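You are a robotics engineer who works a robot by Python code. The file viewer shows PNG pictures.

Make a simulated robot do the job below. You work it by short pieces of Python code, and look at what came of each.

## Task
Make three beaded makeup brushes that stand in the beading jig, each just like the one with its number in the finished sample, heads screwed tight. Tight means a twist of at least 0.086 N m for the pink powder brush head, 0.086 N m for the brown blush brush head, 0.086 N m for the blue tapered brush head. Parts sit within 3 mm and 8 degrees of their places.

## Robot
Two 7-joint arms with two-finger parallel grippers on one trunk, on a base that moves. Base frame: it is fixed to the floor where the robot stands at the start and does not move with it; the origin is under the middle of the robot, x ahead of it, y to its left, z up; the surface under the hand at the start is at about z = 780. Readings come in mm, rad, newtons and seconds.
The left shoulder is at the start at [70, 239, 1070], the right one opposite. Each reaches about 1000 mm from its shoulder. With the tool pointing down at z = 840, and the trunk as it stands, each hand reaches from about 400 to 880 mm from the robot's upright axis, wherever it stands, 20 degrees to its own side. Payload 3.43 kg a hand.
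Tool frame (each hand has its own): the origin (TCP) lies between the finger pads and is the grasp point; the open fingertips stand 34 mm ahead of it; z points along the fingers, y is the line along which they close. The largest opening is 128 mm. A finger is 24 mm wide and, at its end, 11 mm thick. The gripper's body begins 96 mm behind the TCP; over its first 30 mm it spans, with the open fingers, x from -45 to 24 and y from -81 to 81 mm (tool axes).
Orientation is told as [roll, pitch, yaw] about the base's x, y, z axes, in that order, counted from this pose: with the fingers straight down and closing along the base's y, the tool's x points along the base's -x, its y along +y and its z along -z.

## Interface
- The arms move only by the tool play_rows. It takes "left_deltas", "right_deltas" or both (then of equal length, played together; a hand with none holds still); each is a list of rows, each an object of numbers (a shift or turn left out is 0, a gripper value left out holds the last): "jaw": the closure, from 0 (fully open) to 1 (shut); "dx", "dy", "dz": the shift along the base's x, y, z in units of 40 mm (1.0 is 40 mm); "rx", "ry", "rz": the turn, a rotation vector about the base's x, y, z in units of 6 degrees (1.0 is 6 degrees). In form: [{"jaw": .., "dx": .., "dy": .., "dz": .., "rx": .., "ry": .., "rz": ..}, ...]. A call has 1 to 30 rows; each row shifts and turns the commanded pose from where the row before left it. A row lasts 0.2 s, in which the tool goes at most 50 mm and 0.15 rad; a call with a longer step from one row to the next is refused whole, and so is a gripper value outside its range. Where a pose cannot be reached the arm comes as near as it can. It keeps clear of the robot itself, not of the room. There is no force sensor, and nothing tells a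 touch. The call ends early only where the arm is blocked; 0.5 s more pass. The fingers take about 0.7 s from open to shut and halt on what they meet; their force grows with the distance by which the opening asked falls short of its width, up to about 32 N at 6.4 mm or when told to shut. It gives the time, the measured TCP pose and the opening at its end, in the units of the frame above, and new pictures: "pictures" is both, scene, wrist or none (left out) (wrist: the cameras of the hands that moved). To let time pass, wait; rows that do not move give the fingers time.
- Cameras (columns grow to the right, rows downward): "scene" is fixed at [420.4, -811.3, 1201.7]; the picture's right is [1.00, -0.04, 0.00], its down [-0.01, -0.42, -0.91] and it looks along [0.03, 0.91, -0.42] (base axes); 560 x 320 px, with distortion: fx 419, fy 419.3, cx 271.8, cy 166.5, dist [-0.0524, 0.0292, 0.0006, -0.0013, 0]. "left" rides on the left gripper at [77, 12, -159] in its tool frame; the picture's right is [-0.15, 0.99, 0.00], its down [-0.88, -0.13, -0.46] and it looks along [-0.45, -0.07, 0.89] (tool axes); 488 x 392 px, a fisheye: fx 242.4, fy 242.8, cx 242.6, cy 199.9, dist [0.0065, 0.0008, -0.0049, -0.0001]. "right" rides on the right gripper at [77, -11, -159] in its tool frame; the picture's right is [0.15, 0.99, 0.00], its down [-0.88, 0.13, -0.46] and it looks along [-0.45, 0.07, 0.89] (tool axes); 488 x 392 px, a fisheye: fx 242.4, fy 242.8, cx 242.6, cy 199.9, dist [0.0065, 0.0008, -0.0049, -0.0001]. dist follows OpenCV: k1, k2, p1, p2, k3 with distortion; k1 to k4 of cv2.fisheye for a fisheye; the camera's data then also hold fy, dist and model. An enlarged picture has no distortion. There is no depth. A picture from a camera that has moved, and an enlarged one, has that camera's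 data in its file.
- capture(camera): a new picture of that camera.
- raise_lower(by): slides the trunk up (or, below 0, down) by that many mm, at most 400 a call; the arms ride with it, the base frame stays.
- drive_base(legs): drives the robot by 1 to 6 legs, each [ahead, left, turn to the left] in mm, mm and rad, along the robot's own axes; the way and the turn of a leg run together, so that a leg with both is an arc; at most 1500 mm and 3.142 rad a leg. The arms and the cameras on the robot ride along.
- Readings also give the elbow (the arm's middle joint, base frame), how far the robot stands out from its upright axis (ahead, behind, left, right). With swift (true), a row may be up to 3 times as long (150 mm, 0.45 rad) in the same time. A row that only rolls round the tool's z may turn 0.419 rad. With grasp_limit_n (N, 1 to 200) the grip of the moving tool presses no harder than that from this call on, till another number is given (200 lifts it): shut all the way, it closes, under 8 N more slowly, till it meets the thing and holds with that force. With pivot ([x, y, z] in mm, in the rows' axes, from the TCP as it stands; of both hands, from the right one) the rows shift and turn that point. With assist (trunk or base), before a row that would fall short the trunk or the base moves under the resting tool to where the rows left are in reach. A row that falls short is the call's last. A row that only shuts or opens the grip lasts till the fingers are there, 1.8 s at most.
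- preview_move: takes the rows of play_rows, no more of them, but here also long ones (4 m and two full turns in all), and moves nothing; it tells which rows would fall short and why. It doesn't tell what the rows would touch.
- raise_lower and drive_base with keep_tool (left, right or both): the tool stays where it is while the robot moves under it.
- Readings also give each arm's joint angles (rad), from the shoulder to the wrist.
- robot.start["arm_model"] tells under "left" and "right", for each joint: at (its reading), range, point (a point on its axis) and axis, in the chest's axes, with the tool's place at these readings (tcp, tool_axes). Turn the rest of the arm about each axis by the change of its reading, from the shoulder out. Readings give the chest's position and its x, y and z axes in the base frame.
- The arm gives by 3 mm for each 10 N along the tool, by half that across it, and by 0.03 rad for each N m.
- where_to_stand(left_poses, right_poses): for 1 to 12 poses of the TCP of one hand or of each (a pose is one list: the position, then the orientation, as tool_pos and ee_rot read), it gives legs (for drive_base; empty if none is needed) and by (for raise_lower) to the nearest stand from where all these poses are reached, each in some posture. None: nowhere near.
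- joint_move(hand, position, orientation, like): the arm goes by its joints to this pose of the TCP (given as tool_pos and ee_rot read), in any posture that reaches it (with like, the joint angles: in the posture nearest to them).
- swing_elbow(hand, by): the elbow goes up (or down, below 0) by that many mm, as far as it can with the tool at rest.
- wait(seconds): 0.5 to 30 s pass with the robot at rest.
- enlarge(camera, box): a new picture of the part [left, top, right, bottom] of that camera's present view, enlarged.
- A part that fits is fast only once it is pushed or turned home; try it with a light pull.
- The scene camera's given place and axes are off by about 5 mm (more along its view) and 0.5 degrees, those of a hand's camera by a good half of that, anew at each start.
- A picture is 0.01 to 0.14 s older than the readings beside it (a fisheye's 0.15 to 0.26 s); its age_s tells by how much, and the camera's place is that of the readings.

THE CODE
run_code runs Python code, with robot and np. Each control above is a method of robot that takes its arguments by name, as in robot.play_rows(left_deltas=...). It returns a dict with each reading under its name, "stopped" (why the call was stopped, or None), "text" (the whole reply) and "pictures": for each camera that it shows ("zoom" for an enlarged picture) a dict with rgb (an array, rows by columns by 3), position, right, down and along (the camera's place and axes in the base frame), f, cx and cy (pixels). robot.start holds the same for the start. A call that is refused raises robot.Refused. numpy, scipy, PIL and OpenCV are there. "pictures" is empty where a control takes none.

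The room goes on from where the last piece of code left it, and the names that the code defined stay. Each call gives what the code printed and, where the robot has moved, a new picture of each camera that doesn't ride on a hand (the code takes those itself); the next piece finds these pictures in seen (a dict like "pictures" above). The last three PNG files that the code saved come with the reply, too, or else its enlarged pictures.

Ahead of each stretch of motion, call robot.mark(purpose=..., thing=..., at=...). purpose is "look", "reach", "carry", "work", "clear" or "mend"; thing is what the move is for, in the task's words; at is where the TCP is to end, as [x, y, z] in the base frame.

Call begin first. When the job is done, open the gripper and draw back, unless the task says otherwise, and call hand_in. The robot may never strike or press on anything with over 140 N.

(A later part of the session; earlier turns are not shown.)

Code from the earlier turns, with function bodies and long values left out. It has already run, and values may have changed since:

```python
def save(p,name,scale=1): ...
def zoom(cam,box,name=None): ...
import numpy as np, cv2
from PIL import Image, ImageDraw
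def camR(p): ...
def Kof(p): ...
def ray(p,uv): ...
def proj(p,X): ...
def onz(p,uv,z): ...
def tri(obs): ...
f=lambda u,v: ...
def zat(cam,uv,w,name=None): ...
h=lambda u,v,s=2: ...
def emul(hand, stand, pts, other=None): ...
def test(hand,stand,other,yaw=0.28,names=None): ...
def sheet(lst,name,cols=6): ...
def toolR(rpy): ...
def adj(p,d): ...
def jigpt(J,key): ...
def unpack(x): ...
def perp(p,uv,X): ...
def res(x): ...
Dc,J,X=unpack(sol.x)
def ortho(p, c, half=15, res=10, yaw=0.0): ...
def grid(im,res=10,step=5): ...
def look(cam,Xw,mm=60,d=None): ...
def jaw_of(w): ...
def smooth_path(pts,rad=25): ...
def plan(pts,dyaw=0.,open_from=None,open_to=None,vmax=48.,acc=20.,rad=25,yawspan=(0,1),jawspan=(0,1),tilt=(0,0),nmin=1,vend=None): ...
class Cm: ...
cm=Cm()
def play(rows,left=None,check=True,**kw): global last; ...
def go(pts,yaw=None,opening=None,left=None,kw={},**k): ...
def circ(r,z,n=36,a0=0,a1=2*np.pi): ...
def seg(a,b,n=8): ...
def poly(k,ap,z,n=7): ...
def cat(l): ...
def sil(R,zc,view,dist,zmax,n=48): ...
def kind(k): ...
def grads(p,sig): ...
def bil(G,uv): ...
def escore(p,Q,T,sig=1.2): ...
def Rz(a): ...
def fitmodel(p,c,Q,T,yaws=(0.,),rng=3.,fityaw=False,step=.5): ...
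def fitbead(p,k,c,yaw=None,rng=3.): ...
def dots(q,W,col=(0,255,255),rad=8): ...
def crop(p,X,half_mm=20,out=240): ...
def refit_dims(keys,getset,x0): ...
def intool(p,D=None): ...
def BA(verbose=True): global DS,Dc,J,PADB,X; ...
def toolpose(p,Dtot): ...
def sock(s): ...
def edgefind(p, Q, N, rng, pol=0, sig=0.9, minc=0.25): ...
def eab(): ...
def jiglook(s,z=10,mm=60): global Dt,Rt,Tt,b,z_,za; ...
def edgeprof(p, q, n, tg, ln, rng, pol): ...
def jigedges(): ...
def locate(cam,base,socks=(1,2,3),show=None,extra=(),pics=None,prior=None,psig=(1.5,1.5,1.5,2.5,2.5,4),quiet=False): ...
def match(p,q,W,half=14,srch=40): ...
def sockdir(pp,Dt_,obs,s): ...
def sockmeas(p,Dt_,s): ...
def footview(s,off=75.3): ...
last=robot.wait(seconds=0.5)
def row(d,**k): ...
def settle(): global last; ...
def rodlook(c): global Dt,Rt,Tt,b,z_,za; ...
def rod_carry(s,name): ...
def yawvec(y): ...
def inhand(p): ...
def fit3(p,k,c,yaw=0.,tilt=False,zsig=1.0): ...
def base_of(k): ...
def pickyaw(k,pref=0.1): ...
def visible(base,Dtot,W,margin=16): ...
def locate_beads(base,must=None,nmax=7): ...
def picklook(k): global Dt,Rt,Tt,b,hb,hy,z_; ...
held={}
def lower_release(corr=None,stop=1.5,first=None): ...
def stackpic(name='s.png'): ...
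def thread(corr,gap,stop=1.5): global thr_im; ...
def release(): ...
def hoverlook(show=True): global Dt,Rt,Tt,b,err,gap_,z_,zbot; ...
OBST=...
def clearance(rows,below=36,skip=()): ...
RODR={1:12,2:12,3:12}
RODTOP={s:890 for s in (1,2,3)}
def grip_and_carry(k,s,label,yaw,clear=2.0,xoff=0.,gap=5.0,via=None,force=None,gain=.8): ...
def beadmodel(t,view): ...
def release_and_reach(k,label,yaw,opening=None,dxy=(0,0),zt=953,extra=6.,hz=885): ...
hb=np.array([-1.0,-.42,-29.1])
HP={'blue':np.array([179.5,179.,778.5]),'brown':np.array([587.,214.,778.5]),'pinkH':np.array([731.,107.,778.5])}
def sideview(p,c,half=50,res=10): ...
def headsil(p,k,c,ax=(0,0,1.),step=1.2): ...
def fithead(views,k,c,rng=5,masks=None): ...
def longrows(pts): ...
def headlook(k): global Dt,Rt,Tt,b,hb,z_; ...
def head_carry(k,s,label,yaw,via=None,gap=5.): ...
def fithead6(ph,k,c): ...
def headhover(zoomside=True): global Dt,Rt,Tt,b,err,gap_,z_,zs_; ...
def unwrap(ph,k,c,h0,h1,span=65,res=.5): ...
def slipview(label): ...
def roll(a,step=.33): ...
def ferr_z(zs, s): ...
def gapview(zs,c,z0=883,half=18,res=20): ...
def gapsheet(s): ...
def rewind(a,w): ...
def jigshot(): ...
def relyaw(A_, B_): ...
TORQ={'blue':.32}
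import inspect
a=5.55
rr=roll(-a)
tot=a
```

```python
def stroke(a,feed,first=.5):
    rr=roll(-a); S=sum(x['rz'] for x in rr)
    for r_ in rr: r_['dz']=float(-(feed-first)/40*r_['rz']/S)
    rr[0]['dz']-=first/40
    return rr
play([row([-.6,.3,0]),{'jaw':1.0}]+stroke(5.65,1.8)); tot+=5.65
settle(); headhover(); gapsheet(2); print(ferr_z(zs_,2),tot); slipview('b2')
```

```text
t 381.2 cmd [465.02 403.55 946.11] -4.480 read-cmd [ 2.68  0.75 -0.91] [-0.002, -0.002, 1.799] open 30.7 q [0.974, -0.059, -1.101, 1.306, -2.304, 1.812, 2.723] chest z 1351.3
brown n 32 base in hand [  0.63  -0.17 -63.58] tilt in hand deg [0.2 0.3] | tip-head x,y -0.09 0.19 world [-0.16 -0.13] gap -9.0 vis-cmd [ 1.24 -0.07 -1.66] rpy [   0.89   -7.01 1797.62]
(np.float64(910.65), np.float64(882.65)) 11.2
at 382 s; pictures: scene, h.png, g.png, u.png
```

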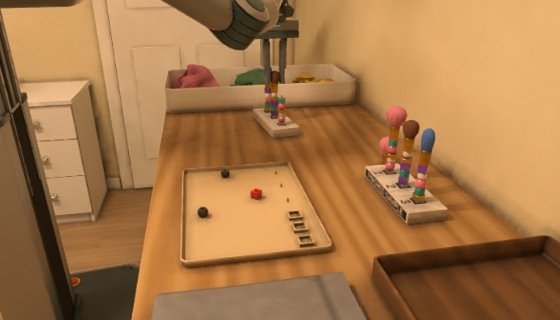

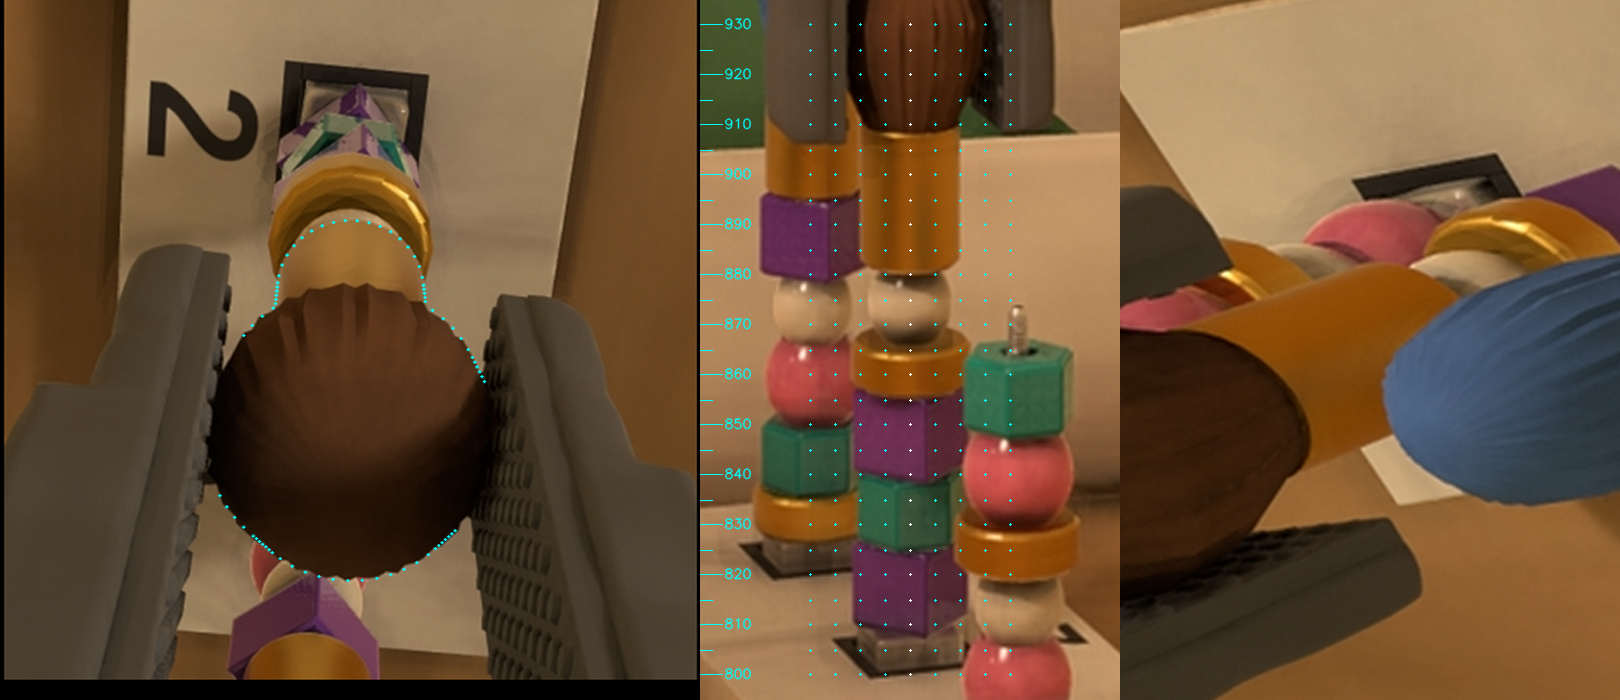

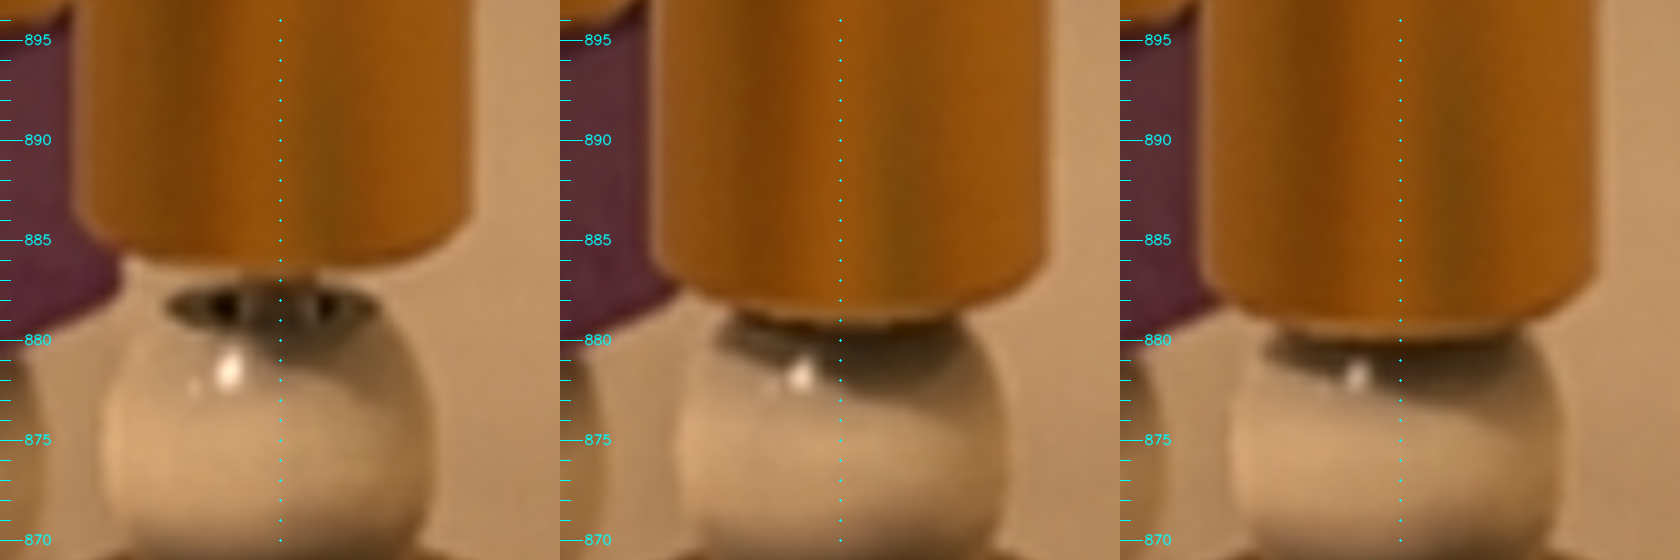

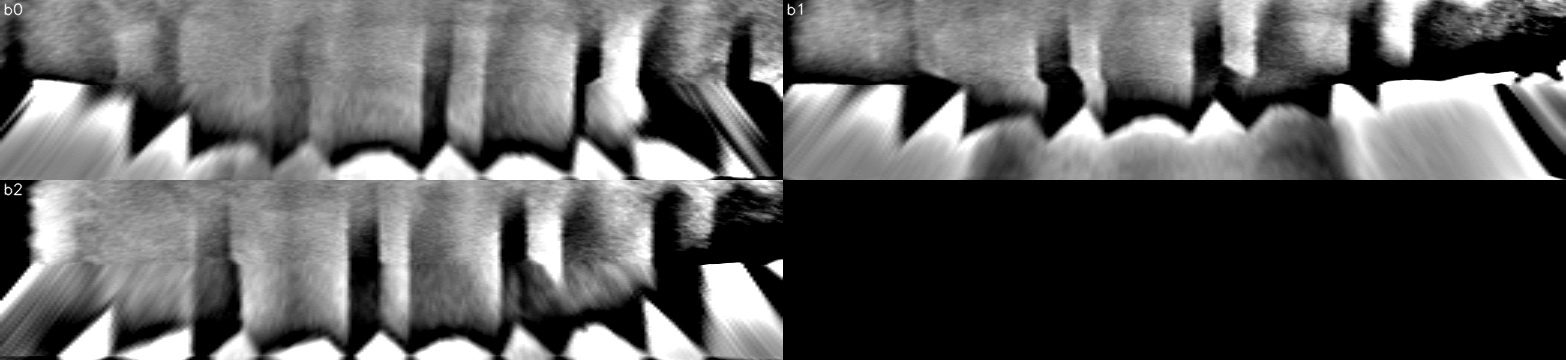

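```python
play([row([0,0,.7]),dict(jaw=jaw_of(42))]+roll(5.65,.41)+[{'jaw':1.0}])
play(stroke(5.65,1.7)); tot+=5.65
settle(); headhover(); gapsheet(2); print(ferr_z(zs_,2),tot); slipview('b3')
```

```text
t 387.0 cmd [465.02 403.55 946.81] 1.170 read-cmd [ 2.58  0.85 -1.81] [0.003, 0.002, 1.175] open 30.7 q [1.354, 0.0, -1.716, 1.299, -1.742, 1.374, -2.726] chest z 1351.4
t 391.3 cmd [465.02 403.55 945.11] -4.480 read-cmd [ 1.58 -0.25 -1.51] [0.006, 0.0, 1.803] open 30.7 q [0.979, -0.061, -1.108, 1.293, -2.293, 1.805, 2.719] chest z 1350.5
brown n 31 base in hand [  1.18  -0.17 -63.56] tilt in hand deg [0.8 0.4] | tip-head x,y -0.98 0.36 world [-0.12 -1.04] gap -10.1 vis-cmd [ 1.56  0.58 -1.83] rpy [   5.45   -3.51 1800.21]
(np.float64(910.05), np.float64(882.05)) 16.85
at 392 s; pictures: scene, h.png, g.png, u.png
```

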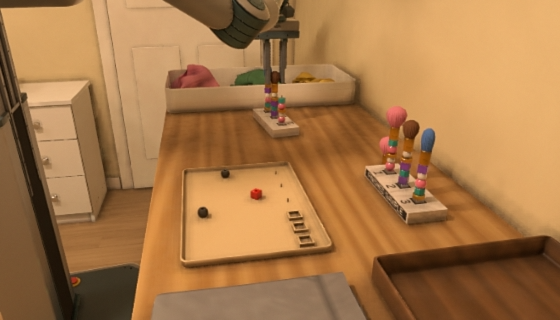

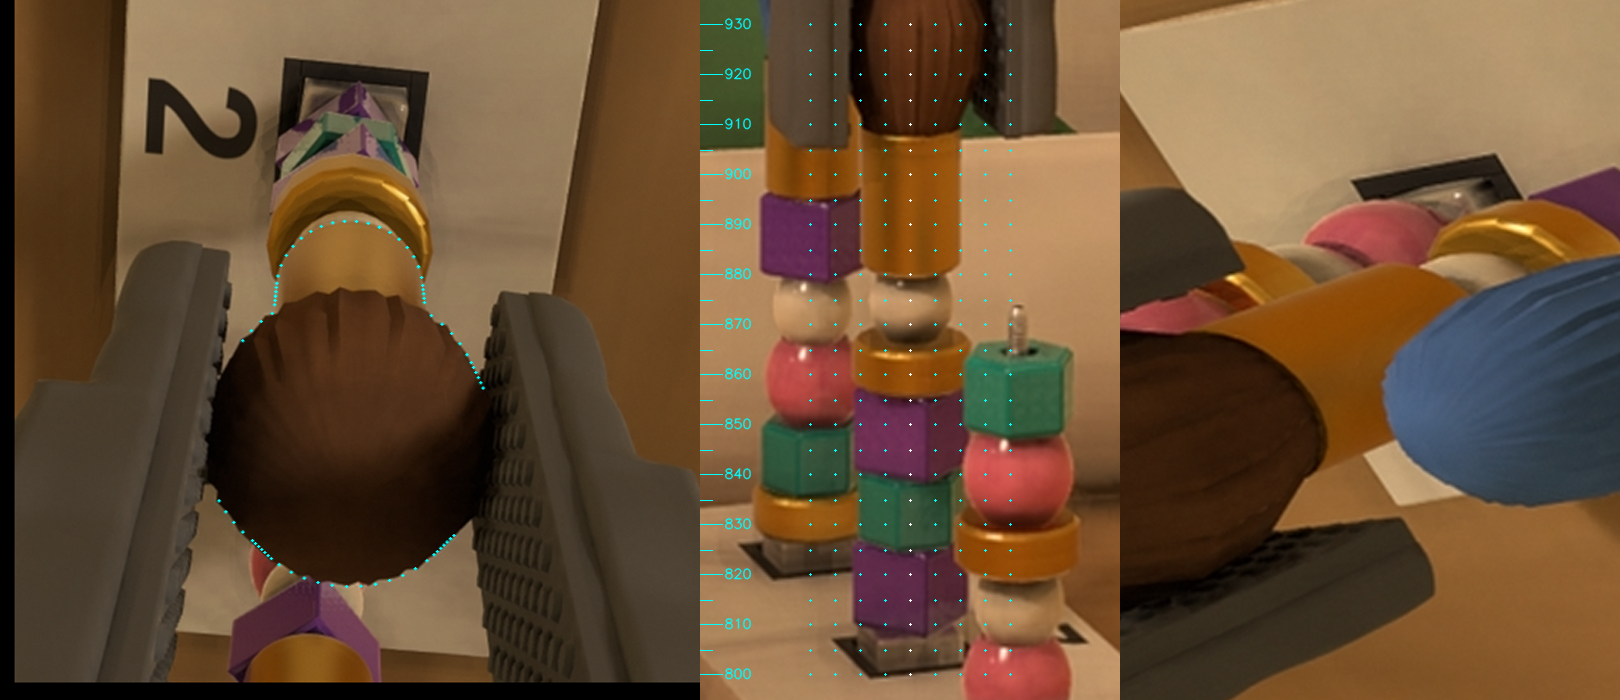

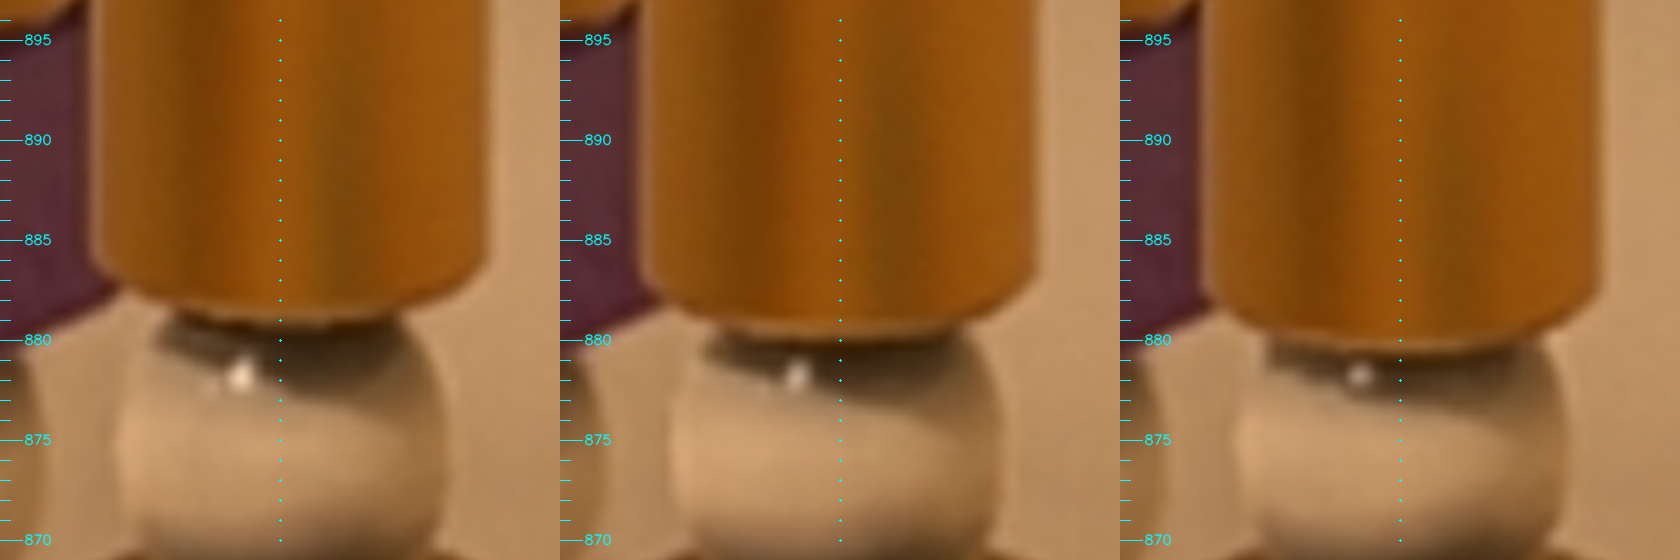

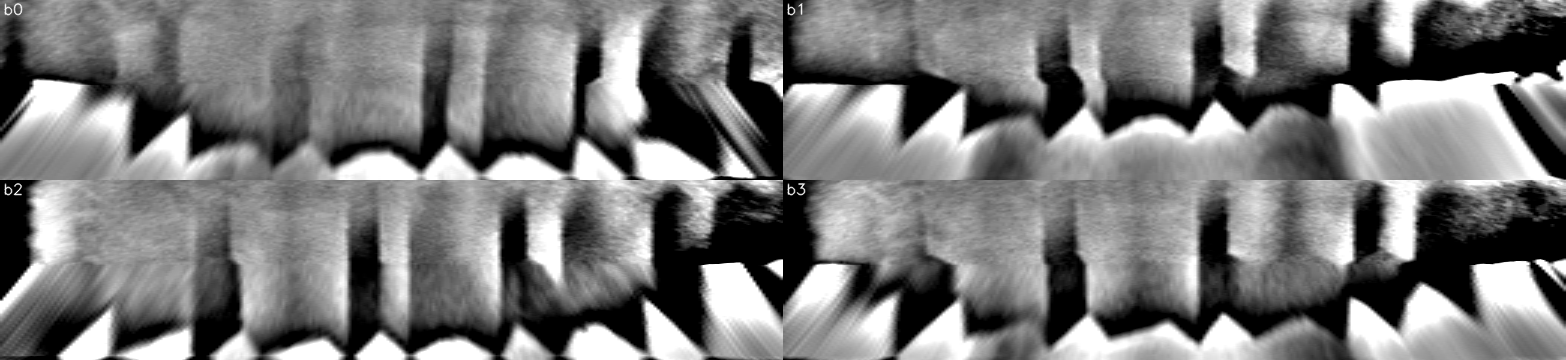

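```python
play([row([-.3,-.2,.5]),dict(jaw=jaw_of(42))]+roll(4.3,.41)+[{'jaw':1.0}])
play(stroke(2.5,.9,.4)); tot+=2.5
settle(); headhover(); gapsheet(2); print(ferr_z(zs_,2),tot); UW=[]; slipview('b4 %.2f'%tot)
```

```text
t 396.3 cmd [464.72 403.35 945.61] -0.180 read-cmd [ 1.18  1.25 -2.91] [-0.001, 0.003, -0.177] open 30.7 q [1.297, 0.007, -1.627, 1.3, -1.822, 1.442, -1.388] chest z 1349.2
t 398.6 cmd [464.72 403.35 944.71] -2.680 read-cmd [ 1.28  1.15 -2.31] [-0.001, 0.0, -2.675] open 30.7 q [1.15, -0.002, -1.395, 1.302, -2.026, 1.613, 1.049] chest z 1349.6
brown n 44 base in hand [ -0.79  -0.08 -64.08] tilt in hand deg [1.9 1.6] | tip-head x,y 0.81 0.09 world [-0.69 -0.44] gap -10.3 vis-cmd [ 1.35  0.99 -1.08] rpy [   -1.82    -0.44 -2675.9 ]
(np.float64(909.65), np.float64(879.15)) 19.35
at 399 s; pictures: scene, h.png, g.png, u.png
```

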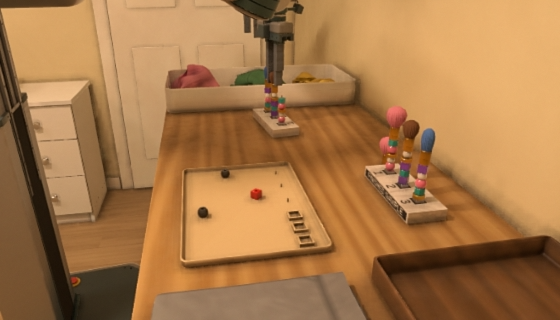

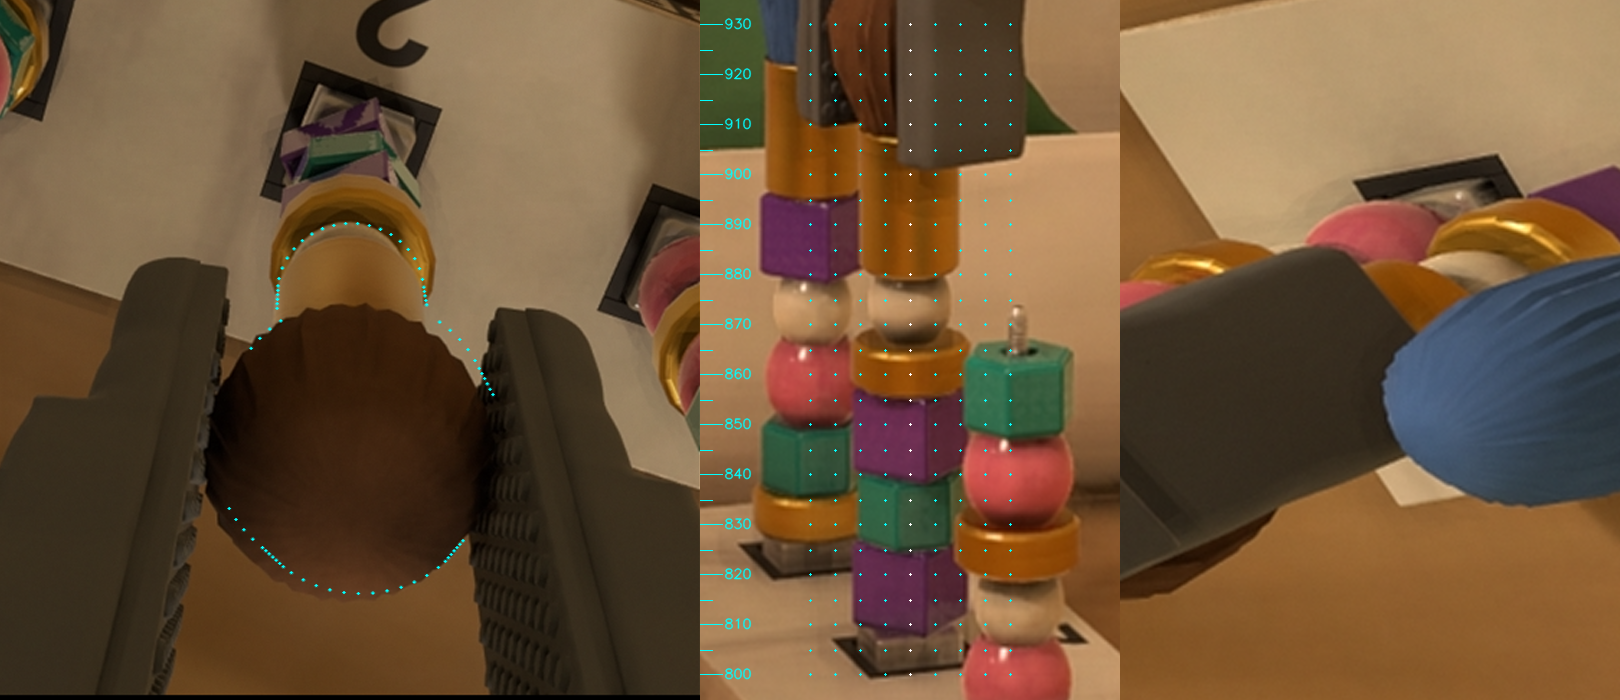

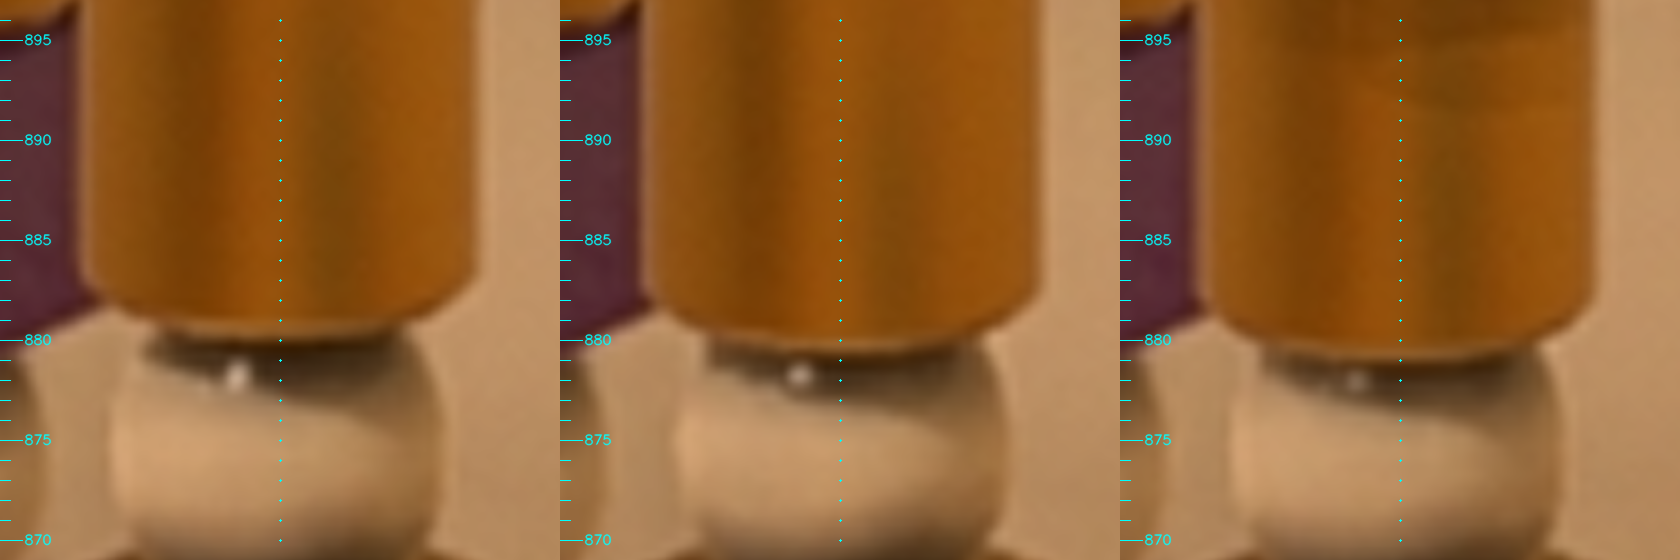

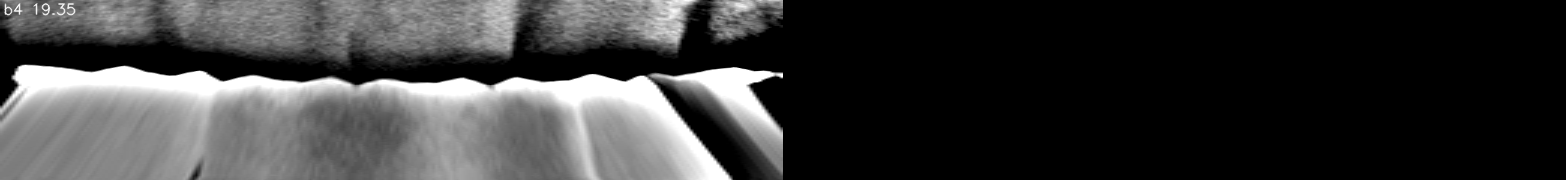

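```python
play(roll(-.7,.24)); tot+=.7
settle(); headhover(); print(tot, 'yaw lag', (last['right_ee_rot'][2]-cm.yaw+np.pi)%(2*np.pi)-np.pi); slipview('b5 %.2f'%tot); SA=jigshot()
```

```text
t 400.3 cmd [464.72 403.35 944.71] -3.380 read-cmd [ 1.18  0.85 -2.31] [0.0, -0.005, 2.915] open 30.7 q [1.086, -0.016, -1.293, 1.299, -2.119, 1.682, 1.7] chest z 1351.1
brown n 38 base in hand [ -1.69  -0.02 -62.37] tilt in hand deg [3.4 0.3] | tip-head x,y 1.54 -0.62 world [-1.35  0.97] gap -9.2 vis-cmd [ 1.21  0.43 -1.64] rpy [   0.37   -4.16 2913.98]
20.05 yaw lag 0.011814692820419026
at 401 s; pictures: scene, h.png, u.png
```

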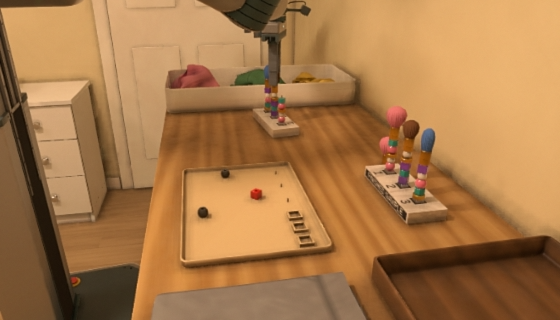

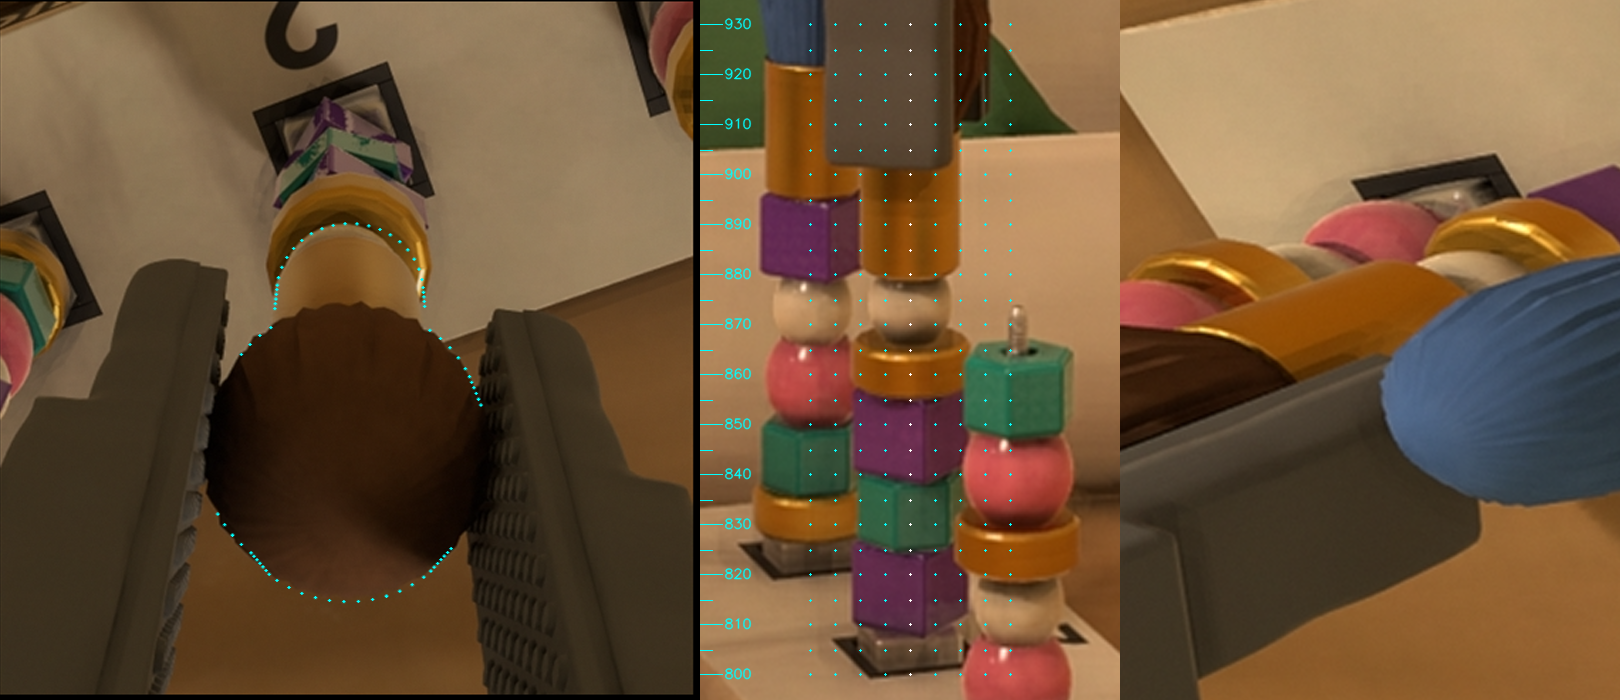

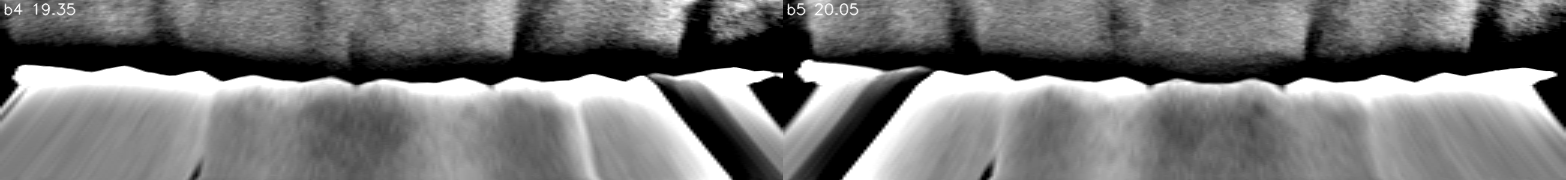

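```python
y0=last['right_ee_rot'][2]
robot.mark(purpose='clear',thing='brown blush brush head',at=[float(cm.p[0]),float(cm.p[1]),1015.])
play([dict(jaw=jaw_of(44))]); settle(); SB=jigshot(); r=relyaw(SA,SB); print('torque',abs(r)/30,'reading',(last['right_ee_rot'][2]-y0)*1000)
headhover(); print(ferr_z(zs_,2))
```

```text
t 401.5 cmd [464.72 403.35 944.71] -3.380 read-cmd [ 1.18 -0.55 -1.71] [0.001, -0.004, 2.903] open 43.6 q [1.084, -0.017, -1.292, 1.299, -2.119, 1.684, 1.707] chest z 1351.1
n 48 med 0.01 hand yaw change mrad -8.55 [0.37 0.54 8.55 0.45 1.61 0.76]
torque 0.2851269713330741 reading -12.00000000000001
brown n 32 base in hand [  0.16  -1.15 -61.71] tilt in hand deg [0.8 0.3] | tip-head x,y -0.6 -0.08 world [ 0.6  -0.07] gap -9.0 vis-cmd [ 0.72 -0.05 -2.1 ] rpy [   0.26   -2.76 2906.68]
(np.float64(920.35), np.float64(891.9))
at 402 s; pictures: scene, h.png
```

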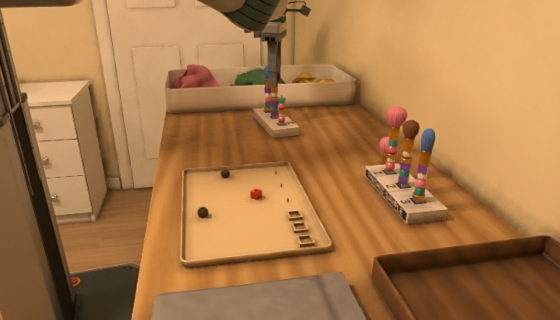

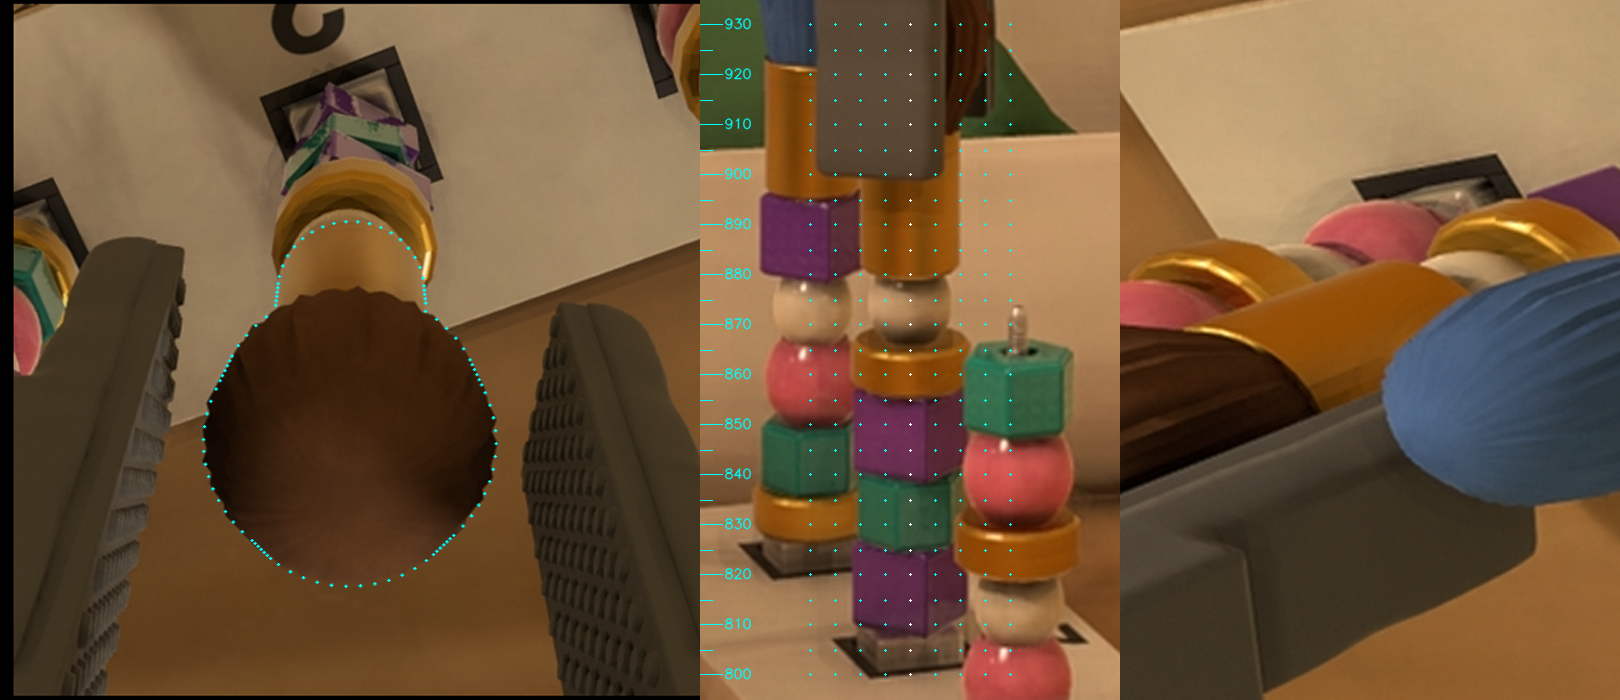

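```python
TORQ['brown']=.285 if isinstance(TORQ,dict) else None
RODTOP[2]=946; RODR[2]=17
print(OBST, TORQ)
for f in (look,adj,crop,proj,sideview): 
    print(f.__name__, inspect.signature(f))
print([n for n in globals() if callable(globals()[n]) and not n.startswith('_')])
z1=robot.enlarge(camera='scene',box=[330,80,470,200])['pictures']['zoom']; Image.fromarray(z1['rgb']).save('a.png'); print(z1['rgb'].shape)
z2=robot.enlarge(camera='scene',box=[330,60,560,290])['pictures']['zoom']; Image.fromarray(z2['rgb']).save('b.png'); print(z2['rgb'].shape)
```

```text
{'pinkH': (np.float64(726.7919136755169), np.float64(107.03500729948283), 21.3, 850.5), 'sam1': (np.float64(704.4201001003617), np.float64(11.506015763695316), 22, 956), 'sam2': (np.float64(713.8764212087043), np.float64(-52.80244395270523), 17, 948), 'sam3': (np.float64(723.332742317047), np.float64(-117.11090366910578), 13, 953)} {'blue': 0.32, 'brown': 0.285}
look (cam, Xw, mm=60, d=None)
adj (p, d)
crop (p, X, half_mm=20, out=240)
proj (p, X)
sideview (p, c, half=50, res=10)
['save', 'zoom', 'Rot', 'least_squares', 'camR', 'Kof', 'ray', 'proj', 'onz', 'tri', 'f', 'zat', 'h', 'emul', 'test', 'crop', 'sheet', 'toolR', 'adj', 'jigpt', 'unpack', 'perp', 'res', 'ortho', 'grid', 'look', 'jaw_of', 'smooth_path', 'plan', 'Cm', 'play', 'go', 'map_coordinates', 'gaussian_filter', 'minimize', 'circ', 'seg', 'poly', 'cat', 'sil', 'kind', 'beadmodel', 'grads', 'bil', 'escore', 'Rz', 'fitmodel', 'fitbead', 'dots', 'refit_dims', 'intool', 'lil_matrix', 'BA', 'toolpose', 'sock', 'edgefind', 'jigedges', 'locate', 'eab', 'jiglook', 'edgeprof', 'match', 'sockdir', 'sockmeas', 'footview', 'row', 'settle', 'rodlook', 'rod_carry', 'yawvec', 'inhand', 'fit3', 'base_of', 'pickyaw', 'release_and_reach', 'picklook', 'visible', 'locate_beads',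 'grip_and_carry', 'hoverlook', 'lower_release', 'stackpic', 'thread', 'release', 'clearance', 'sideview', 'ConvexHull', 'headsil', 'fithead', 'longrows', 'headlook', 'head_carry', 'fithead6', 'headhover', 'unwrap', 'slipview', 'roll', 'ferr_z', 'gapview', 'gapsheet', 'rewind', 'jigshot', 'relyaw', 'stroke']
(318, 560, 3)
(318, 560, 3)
at 402 s; pictures: a.png, b.png
```

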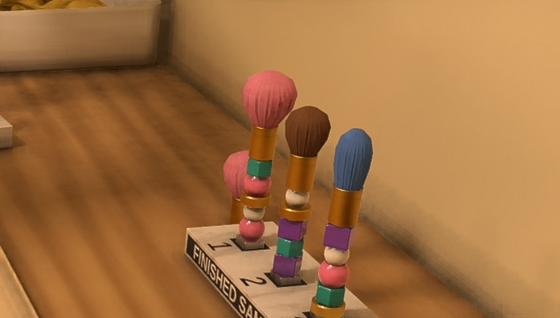

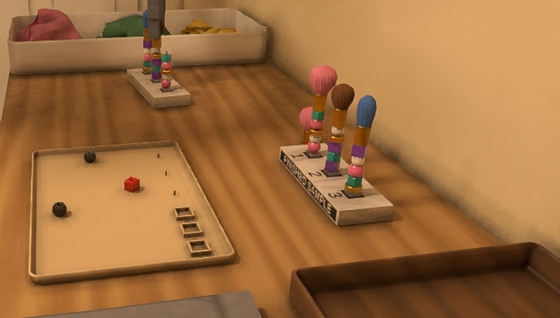

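```python
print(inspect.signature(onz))
za=adj(z1,Dc['scene']); zb=adj(z2,Dc['scene'])
for uv in [(185,82),(400,246),(470,300)]: print(onz(za,uv,778.5))
for uv in [(290,85),(440,198),(495,238)]: print(onz(zb,uv,778.5))
zs=adj(look('scene',np.array([704.4,11.5,920]),70),Dc['scene']); Image.fromarray(sideview(zs,np.array([704.4,11.5,920]),50,7)).save('a.png')
P=HP['pinkH']
for h_ in (40,44):
  for yw in np.arange(-1.8,1.3,.2):
    ex,ey=yawvec(yw); v=np.array([704.4,11.5,0])-P; lx,ly=v@ex,v@ey
    dh=np.hypot(max(-26-lx,lx-46,0),max(abs(ly)-82,0))
    xm=max((P+a_*ex+b_*ey)[0] for a_ in (-26,46) for b_ in (-82,82)); xc=(P-100*ex)[0]
    if h_==40: print('%.1f'%yw,'axis dist',dh.round(0),'xmax',xm.round(0),'cam x',xc.round(0))
```

```text
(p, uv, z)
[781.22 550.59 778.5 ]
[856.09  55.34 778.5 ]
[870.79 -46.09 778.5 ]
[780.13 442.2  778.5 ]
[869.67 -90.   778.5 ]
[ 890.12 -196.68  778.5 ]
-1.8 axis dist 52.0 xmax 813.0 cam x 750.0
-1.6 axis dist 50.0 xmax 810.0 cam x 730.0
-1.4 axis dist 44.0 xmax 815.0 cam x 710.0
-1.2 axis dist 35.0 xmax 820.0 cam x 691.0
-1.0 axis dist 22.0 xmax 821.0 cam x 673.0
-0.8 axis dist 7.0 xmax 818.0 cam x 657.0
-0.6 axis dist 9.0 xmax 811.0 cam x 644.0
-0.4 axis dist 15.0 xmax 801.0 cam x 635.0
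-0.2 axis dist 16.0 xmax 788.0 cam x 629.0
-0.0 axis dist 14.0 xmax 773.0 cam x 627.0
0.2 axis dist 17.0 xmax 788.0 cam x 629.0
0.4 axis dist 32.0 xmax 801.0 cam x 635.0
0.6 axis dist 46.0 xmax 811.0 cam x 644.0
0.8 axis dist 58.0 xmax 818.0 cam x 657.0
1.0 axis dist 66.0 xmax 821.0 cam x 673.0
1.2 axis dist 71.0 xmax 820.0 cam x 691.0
at 402 s; pictures: a.png
```

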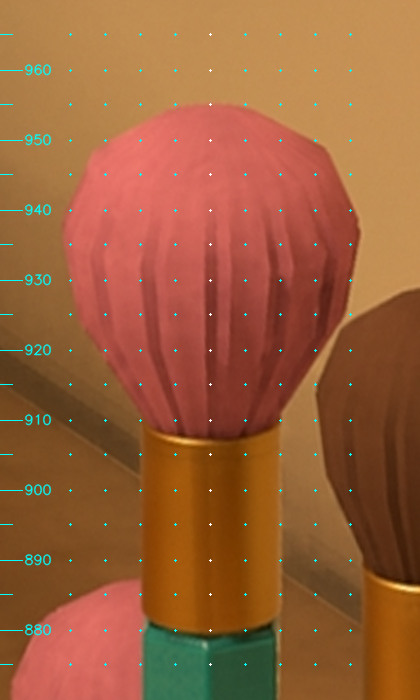

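```python
P=HP['pinkH']; OBST['pinkH']=(P[0],P[1],21.3,850.5)
T=np.array([P[0]-.8,P[1]-.5,778.5+34+80])
pts=[cm.p,[cm.p[0],cm.p[1],1022],[T[0]-60,T[1]+72,1010],[T[0],T[1],960],T]
rows=plan(pts,-1.42-cm.yaw,44,64,rad=[22,70,30],yawspan=(.14,.78),jawspan=(.2,.6),acc=16,vmax=44)
print(len(rows),clearance(rows,skip=['rod2']),clearance(rows[3:] and rows))
pv=robot.preview_move(right_deltas=rows+[row([0,0,-20]),row([0,0,-22])]); print(pv['text'])
print(last['chest position'],last['right_elbow'] if 'right_elbow' in last else list(last.keys()))
```

```text
23 {'pinkH': 6, 'sam1': 40, 'rod1': 26, 'rod3': 9} {'pinkH': 6, 'sam1': 40, 'rod1': 26, 'rod2': -17, 'rod3': 9}
every row is in reach
[-83.2, 149.8, 1351.1] [399.7, 70.1, 1160.7]
at 402 s; pictures: scene
```

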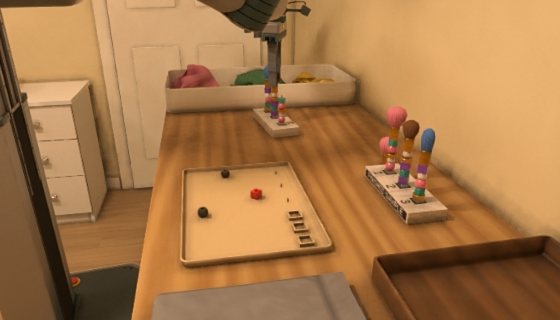

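```python
held.clear()
robot.mark(purpose='reach',thing='pink powder brush head',at=[float(P[0]),float(P[1]),852.5])
play(rows); settle(); headlook('pinkH')
```

```text
t 407.5 cmd [725.99 106.54 892.5 ] -1.420 read-cmd [ 1.01  0.96 -2.2 ] [-0.001, 0.0, -1.417] open 63.6 q [1.222, 0.339, -1.436, 0.752, -1.808, 1.337, -1.049] chest z 1350.0
pinkH base in hand [   0.64   -0.38 -112.47] tips above base 78.5
at 408 s; pictures: scene, p.png
```

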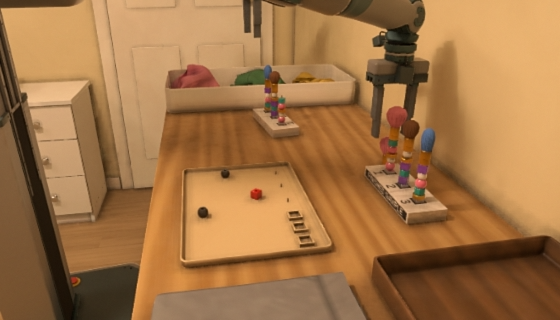

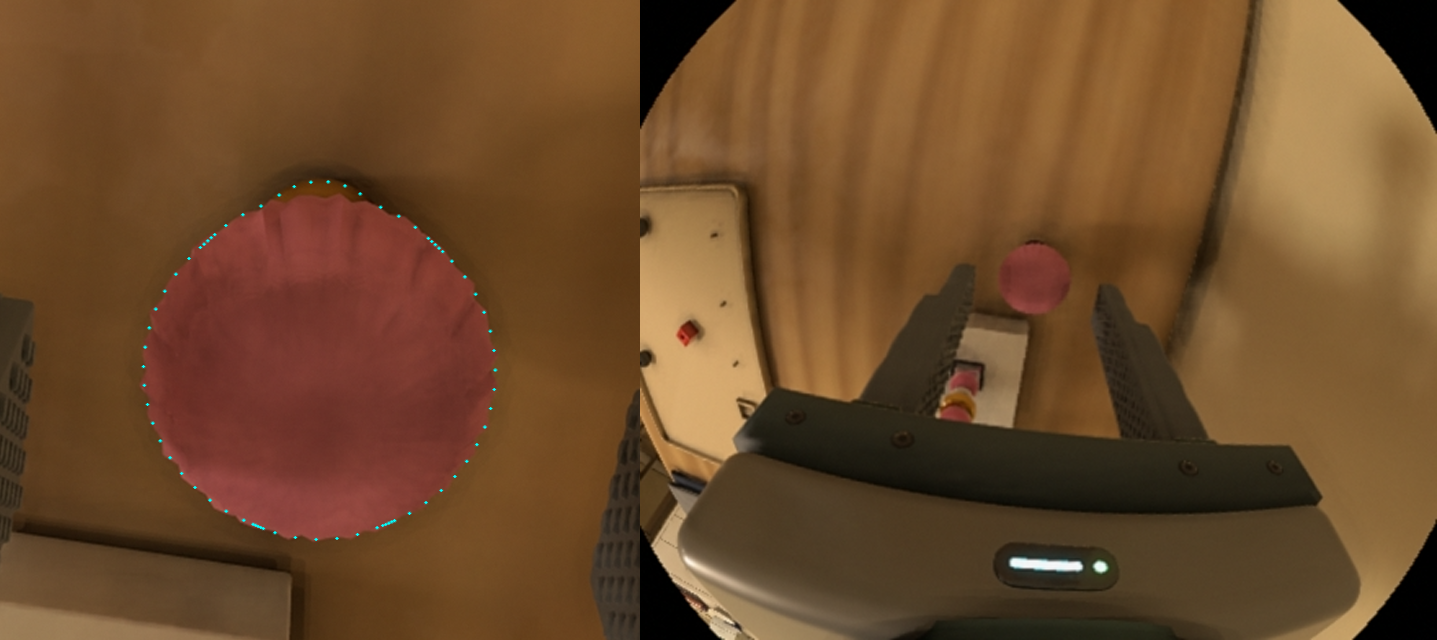

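```python
ex,ey=yawvec(cm.yaw); d=.8*(hb[0]*ex+hb[1]*ey)+[0,0,-37.5]
play([row(d*.25),row(d*.4),row(d*.25,jaw=jaw_of(58)),row(d*.1,jaw=jaw_of(52))]); settle(); headlook('pinkH')
```

```text
t 409.1 cmd [725.77 105.98 855.  ] -1.420 read-cmd [ 1.43  1.52 -4.1 ] [0.001, -0.002, -1.415] open 54.6 q [1.18, 0.288, -1.442, 0.634, -1.812, 1.274, -1.112] chest z 1350.0
pinkH base in hand [ -0.01   0.31 -73.92] tips above base 39.9
at 410 s; pictures: scene, p.png
```

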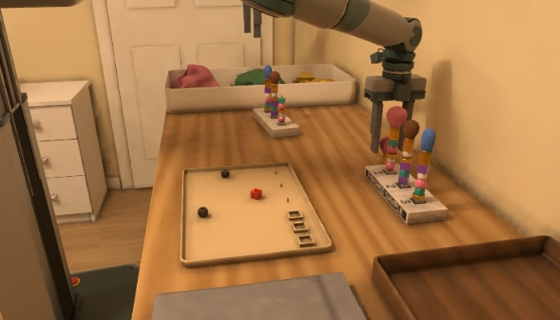

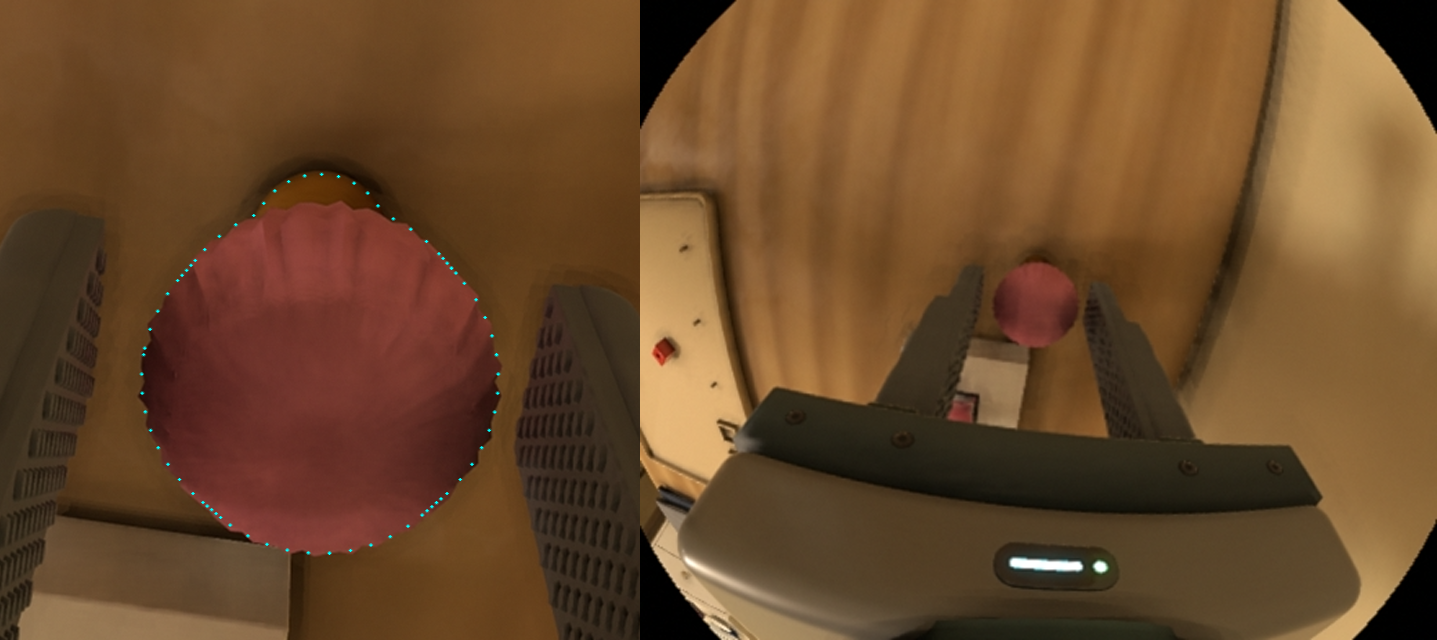

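```python
play([{'jaw':1.0}],grasp_limit_n=9); settle(); headlook('pinkH')
```

```text
t 411.2 cmd [725.77 105.98 855.  ] -1.420 read-cmd [ 1.93  1.42 -3.8 ] [-0.003, 0.0, -1.414] open 40.3 q [1.182, 0.279, -1.44, 0.616, -1.806, 1.278, -1.124] chest z 1350.0
pinkH base in hand [  0.61   0.01 -73.94] tips above base 39.9
at 412 s; pictures: scene, p.png
```

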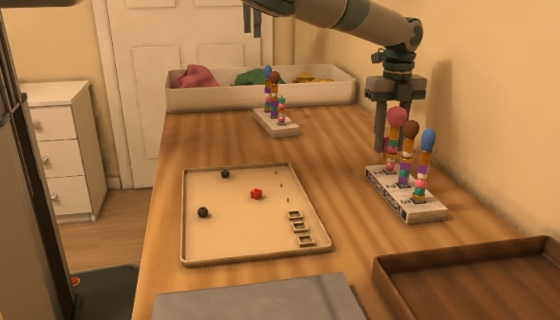

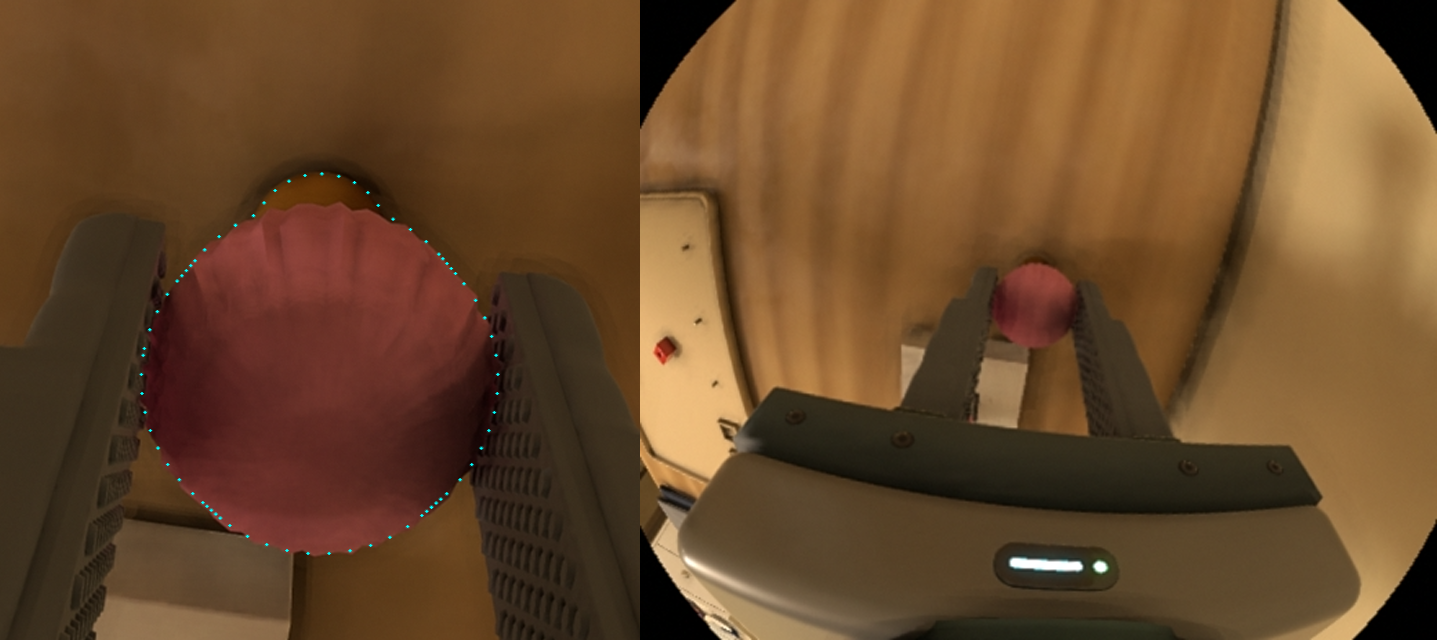

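```python
OFFJ=np.array([.6,.7,-1.3]); GV=[]; UW=[]
head_carry('pinkH',1,'pink powder brush head',1.08,via=[[cm.p[0],cm.p[1],cm.p[2]+75],[600,230,994]],gap=4.); headhover(); gapsheet(1); print(ferr_z(zs_,1))
```

```text
clearance {'sam1': 22, 'rod2': 20}
t 417.6 cmd [483.49 341.86 969.09] 1.080 read-cmd [ 0.01  0.14 -3.09] [0.0, 0.003, 1.081] open 40.5 q [1.328, 0.155, -1.616, 1.463, -1.803, 1.464, -2.639] chest z 1352.5
pinkH n 18 base in hand [ -0.09  -0.41 -72.43] tilt in hand deg [0.3 0.4] | tip-head x,y 0.16 -0.73 world [ 0.72 -0.21] gap 2.8 vis-cmd [-0.47  1.32 -4.01] rpy [  -1.14    1.49 1080.31]
(np.float64(921.4), np.float64(893.6))
at 418 s; pictures: scene, h.png, g.png
```

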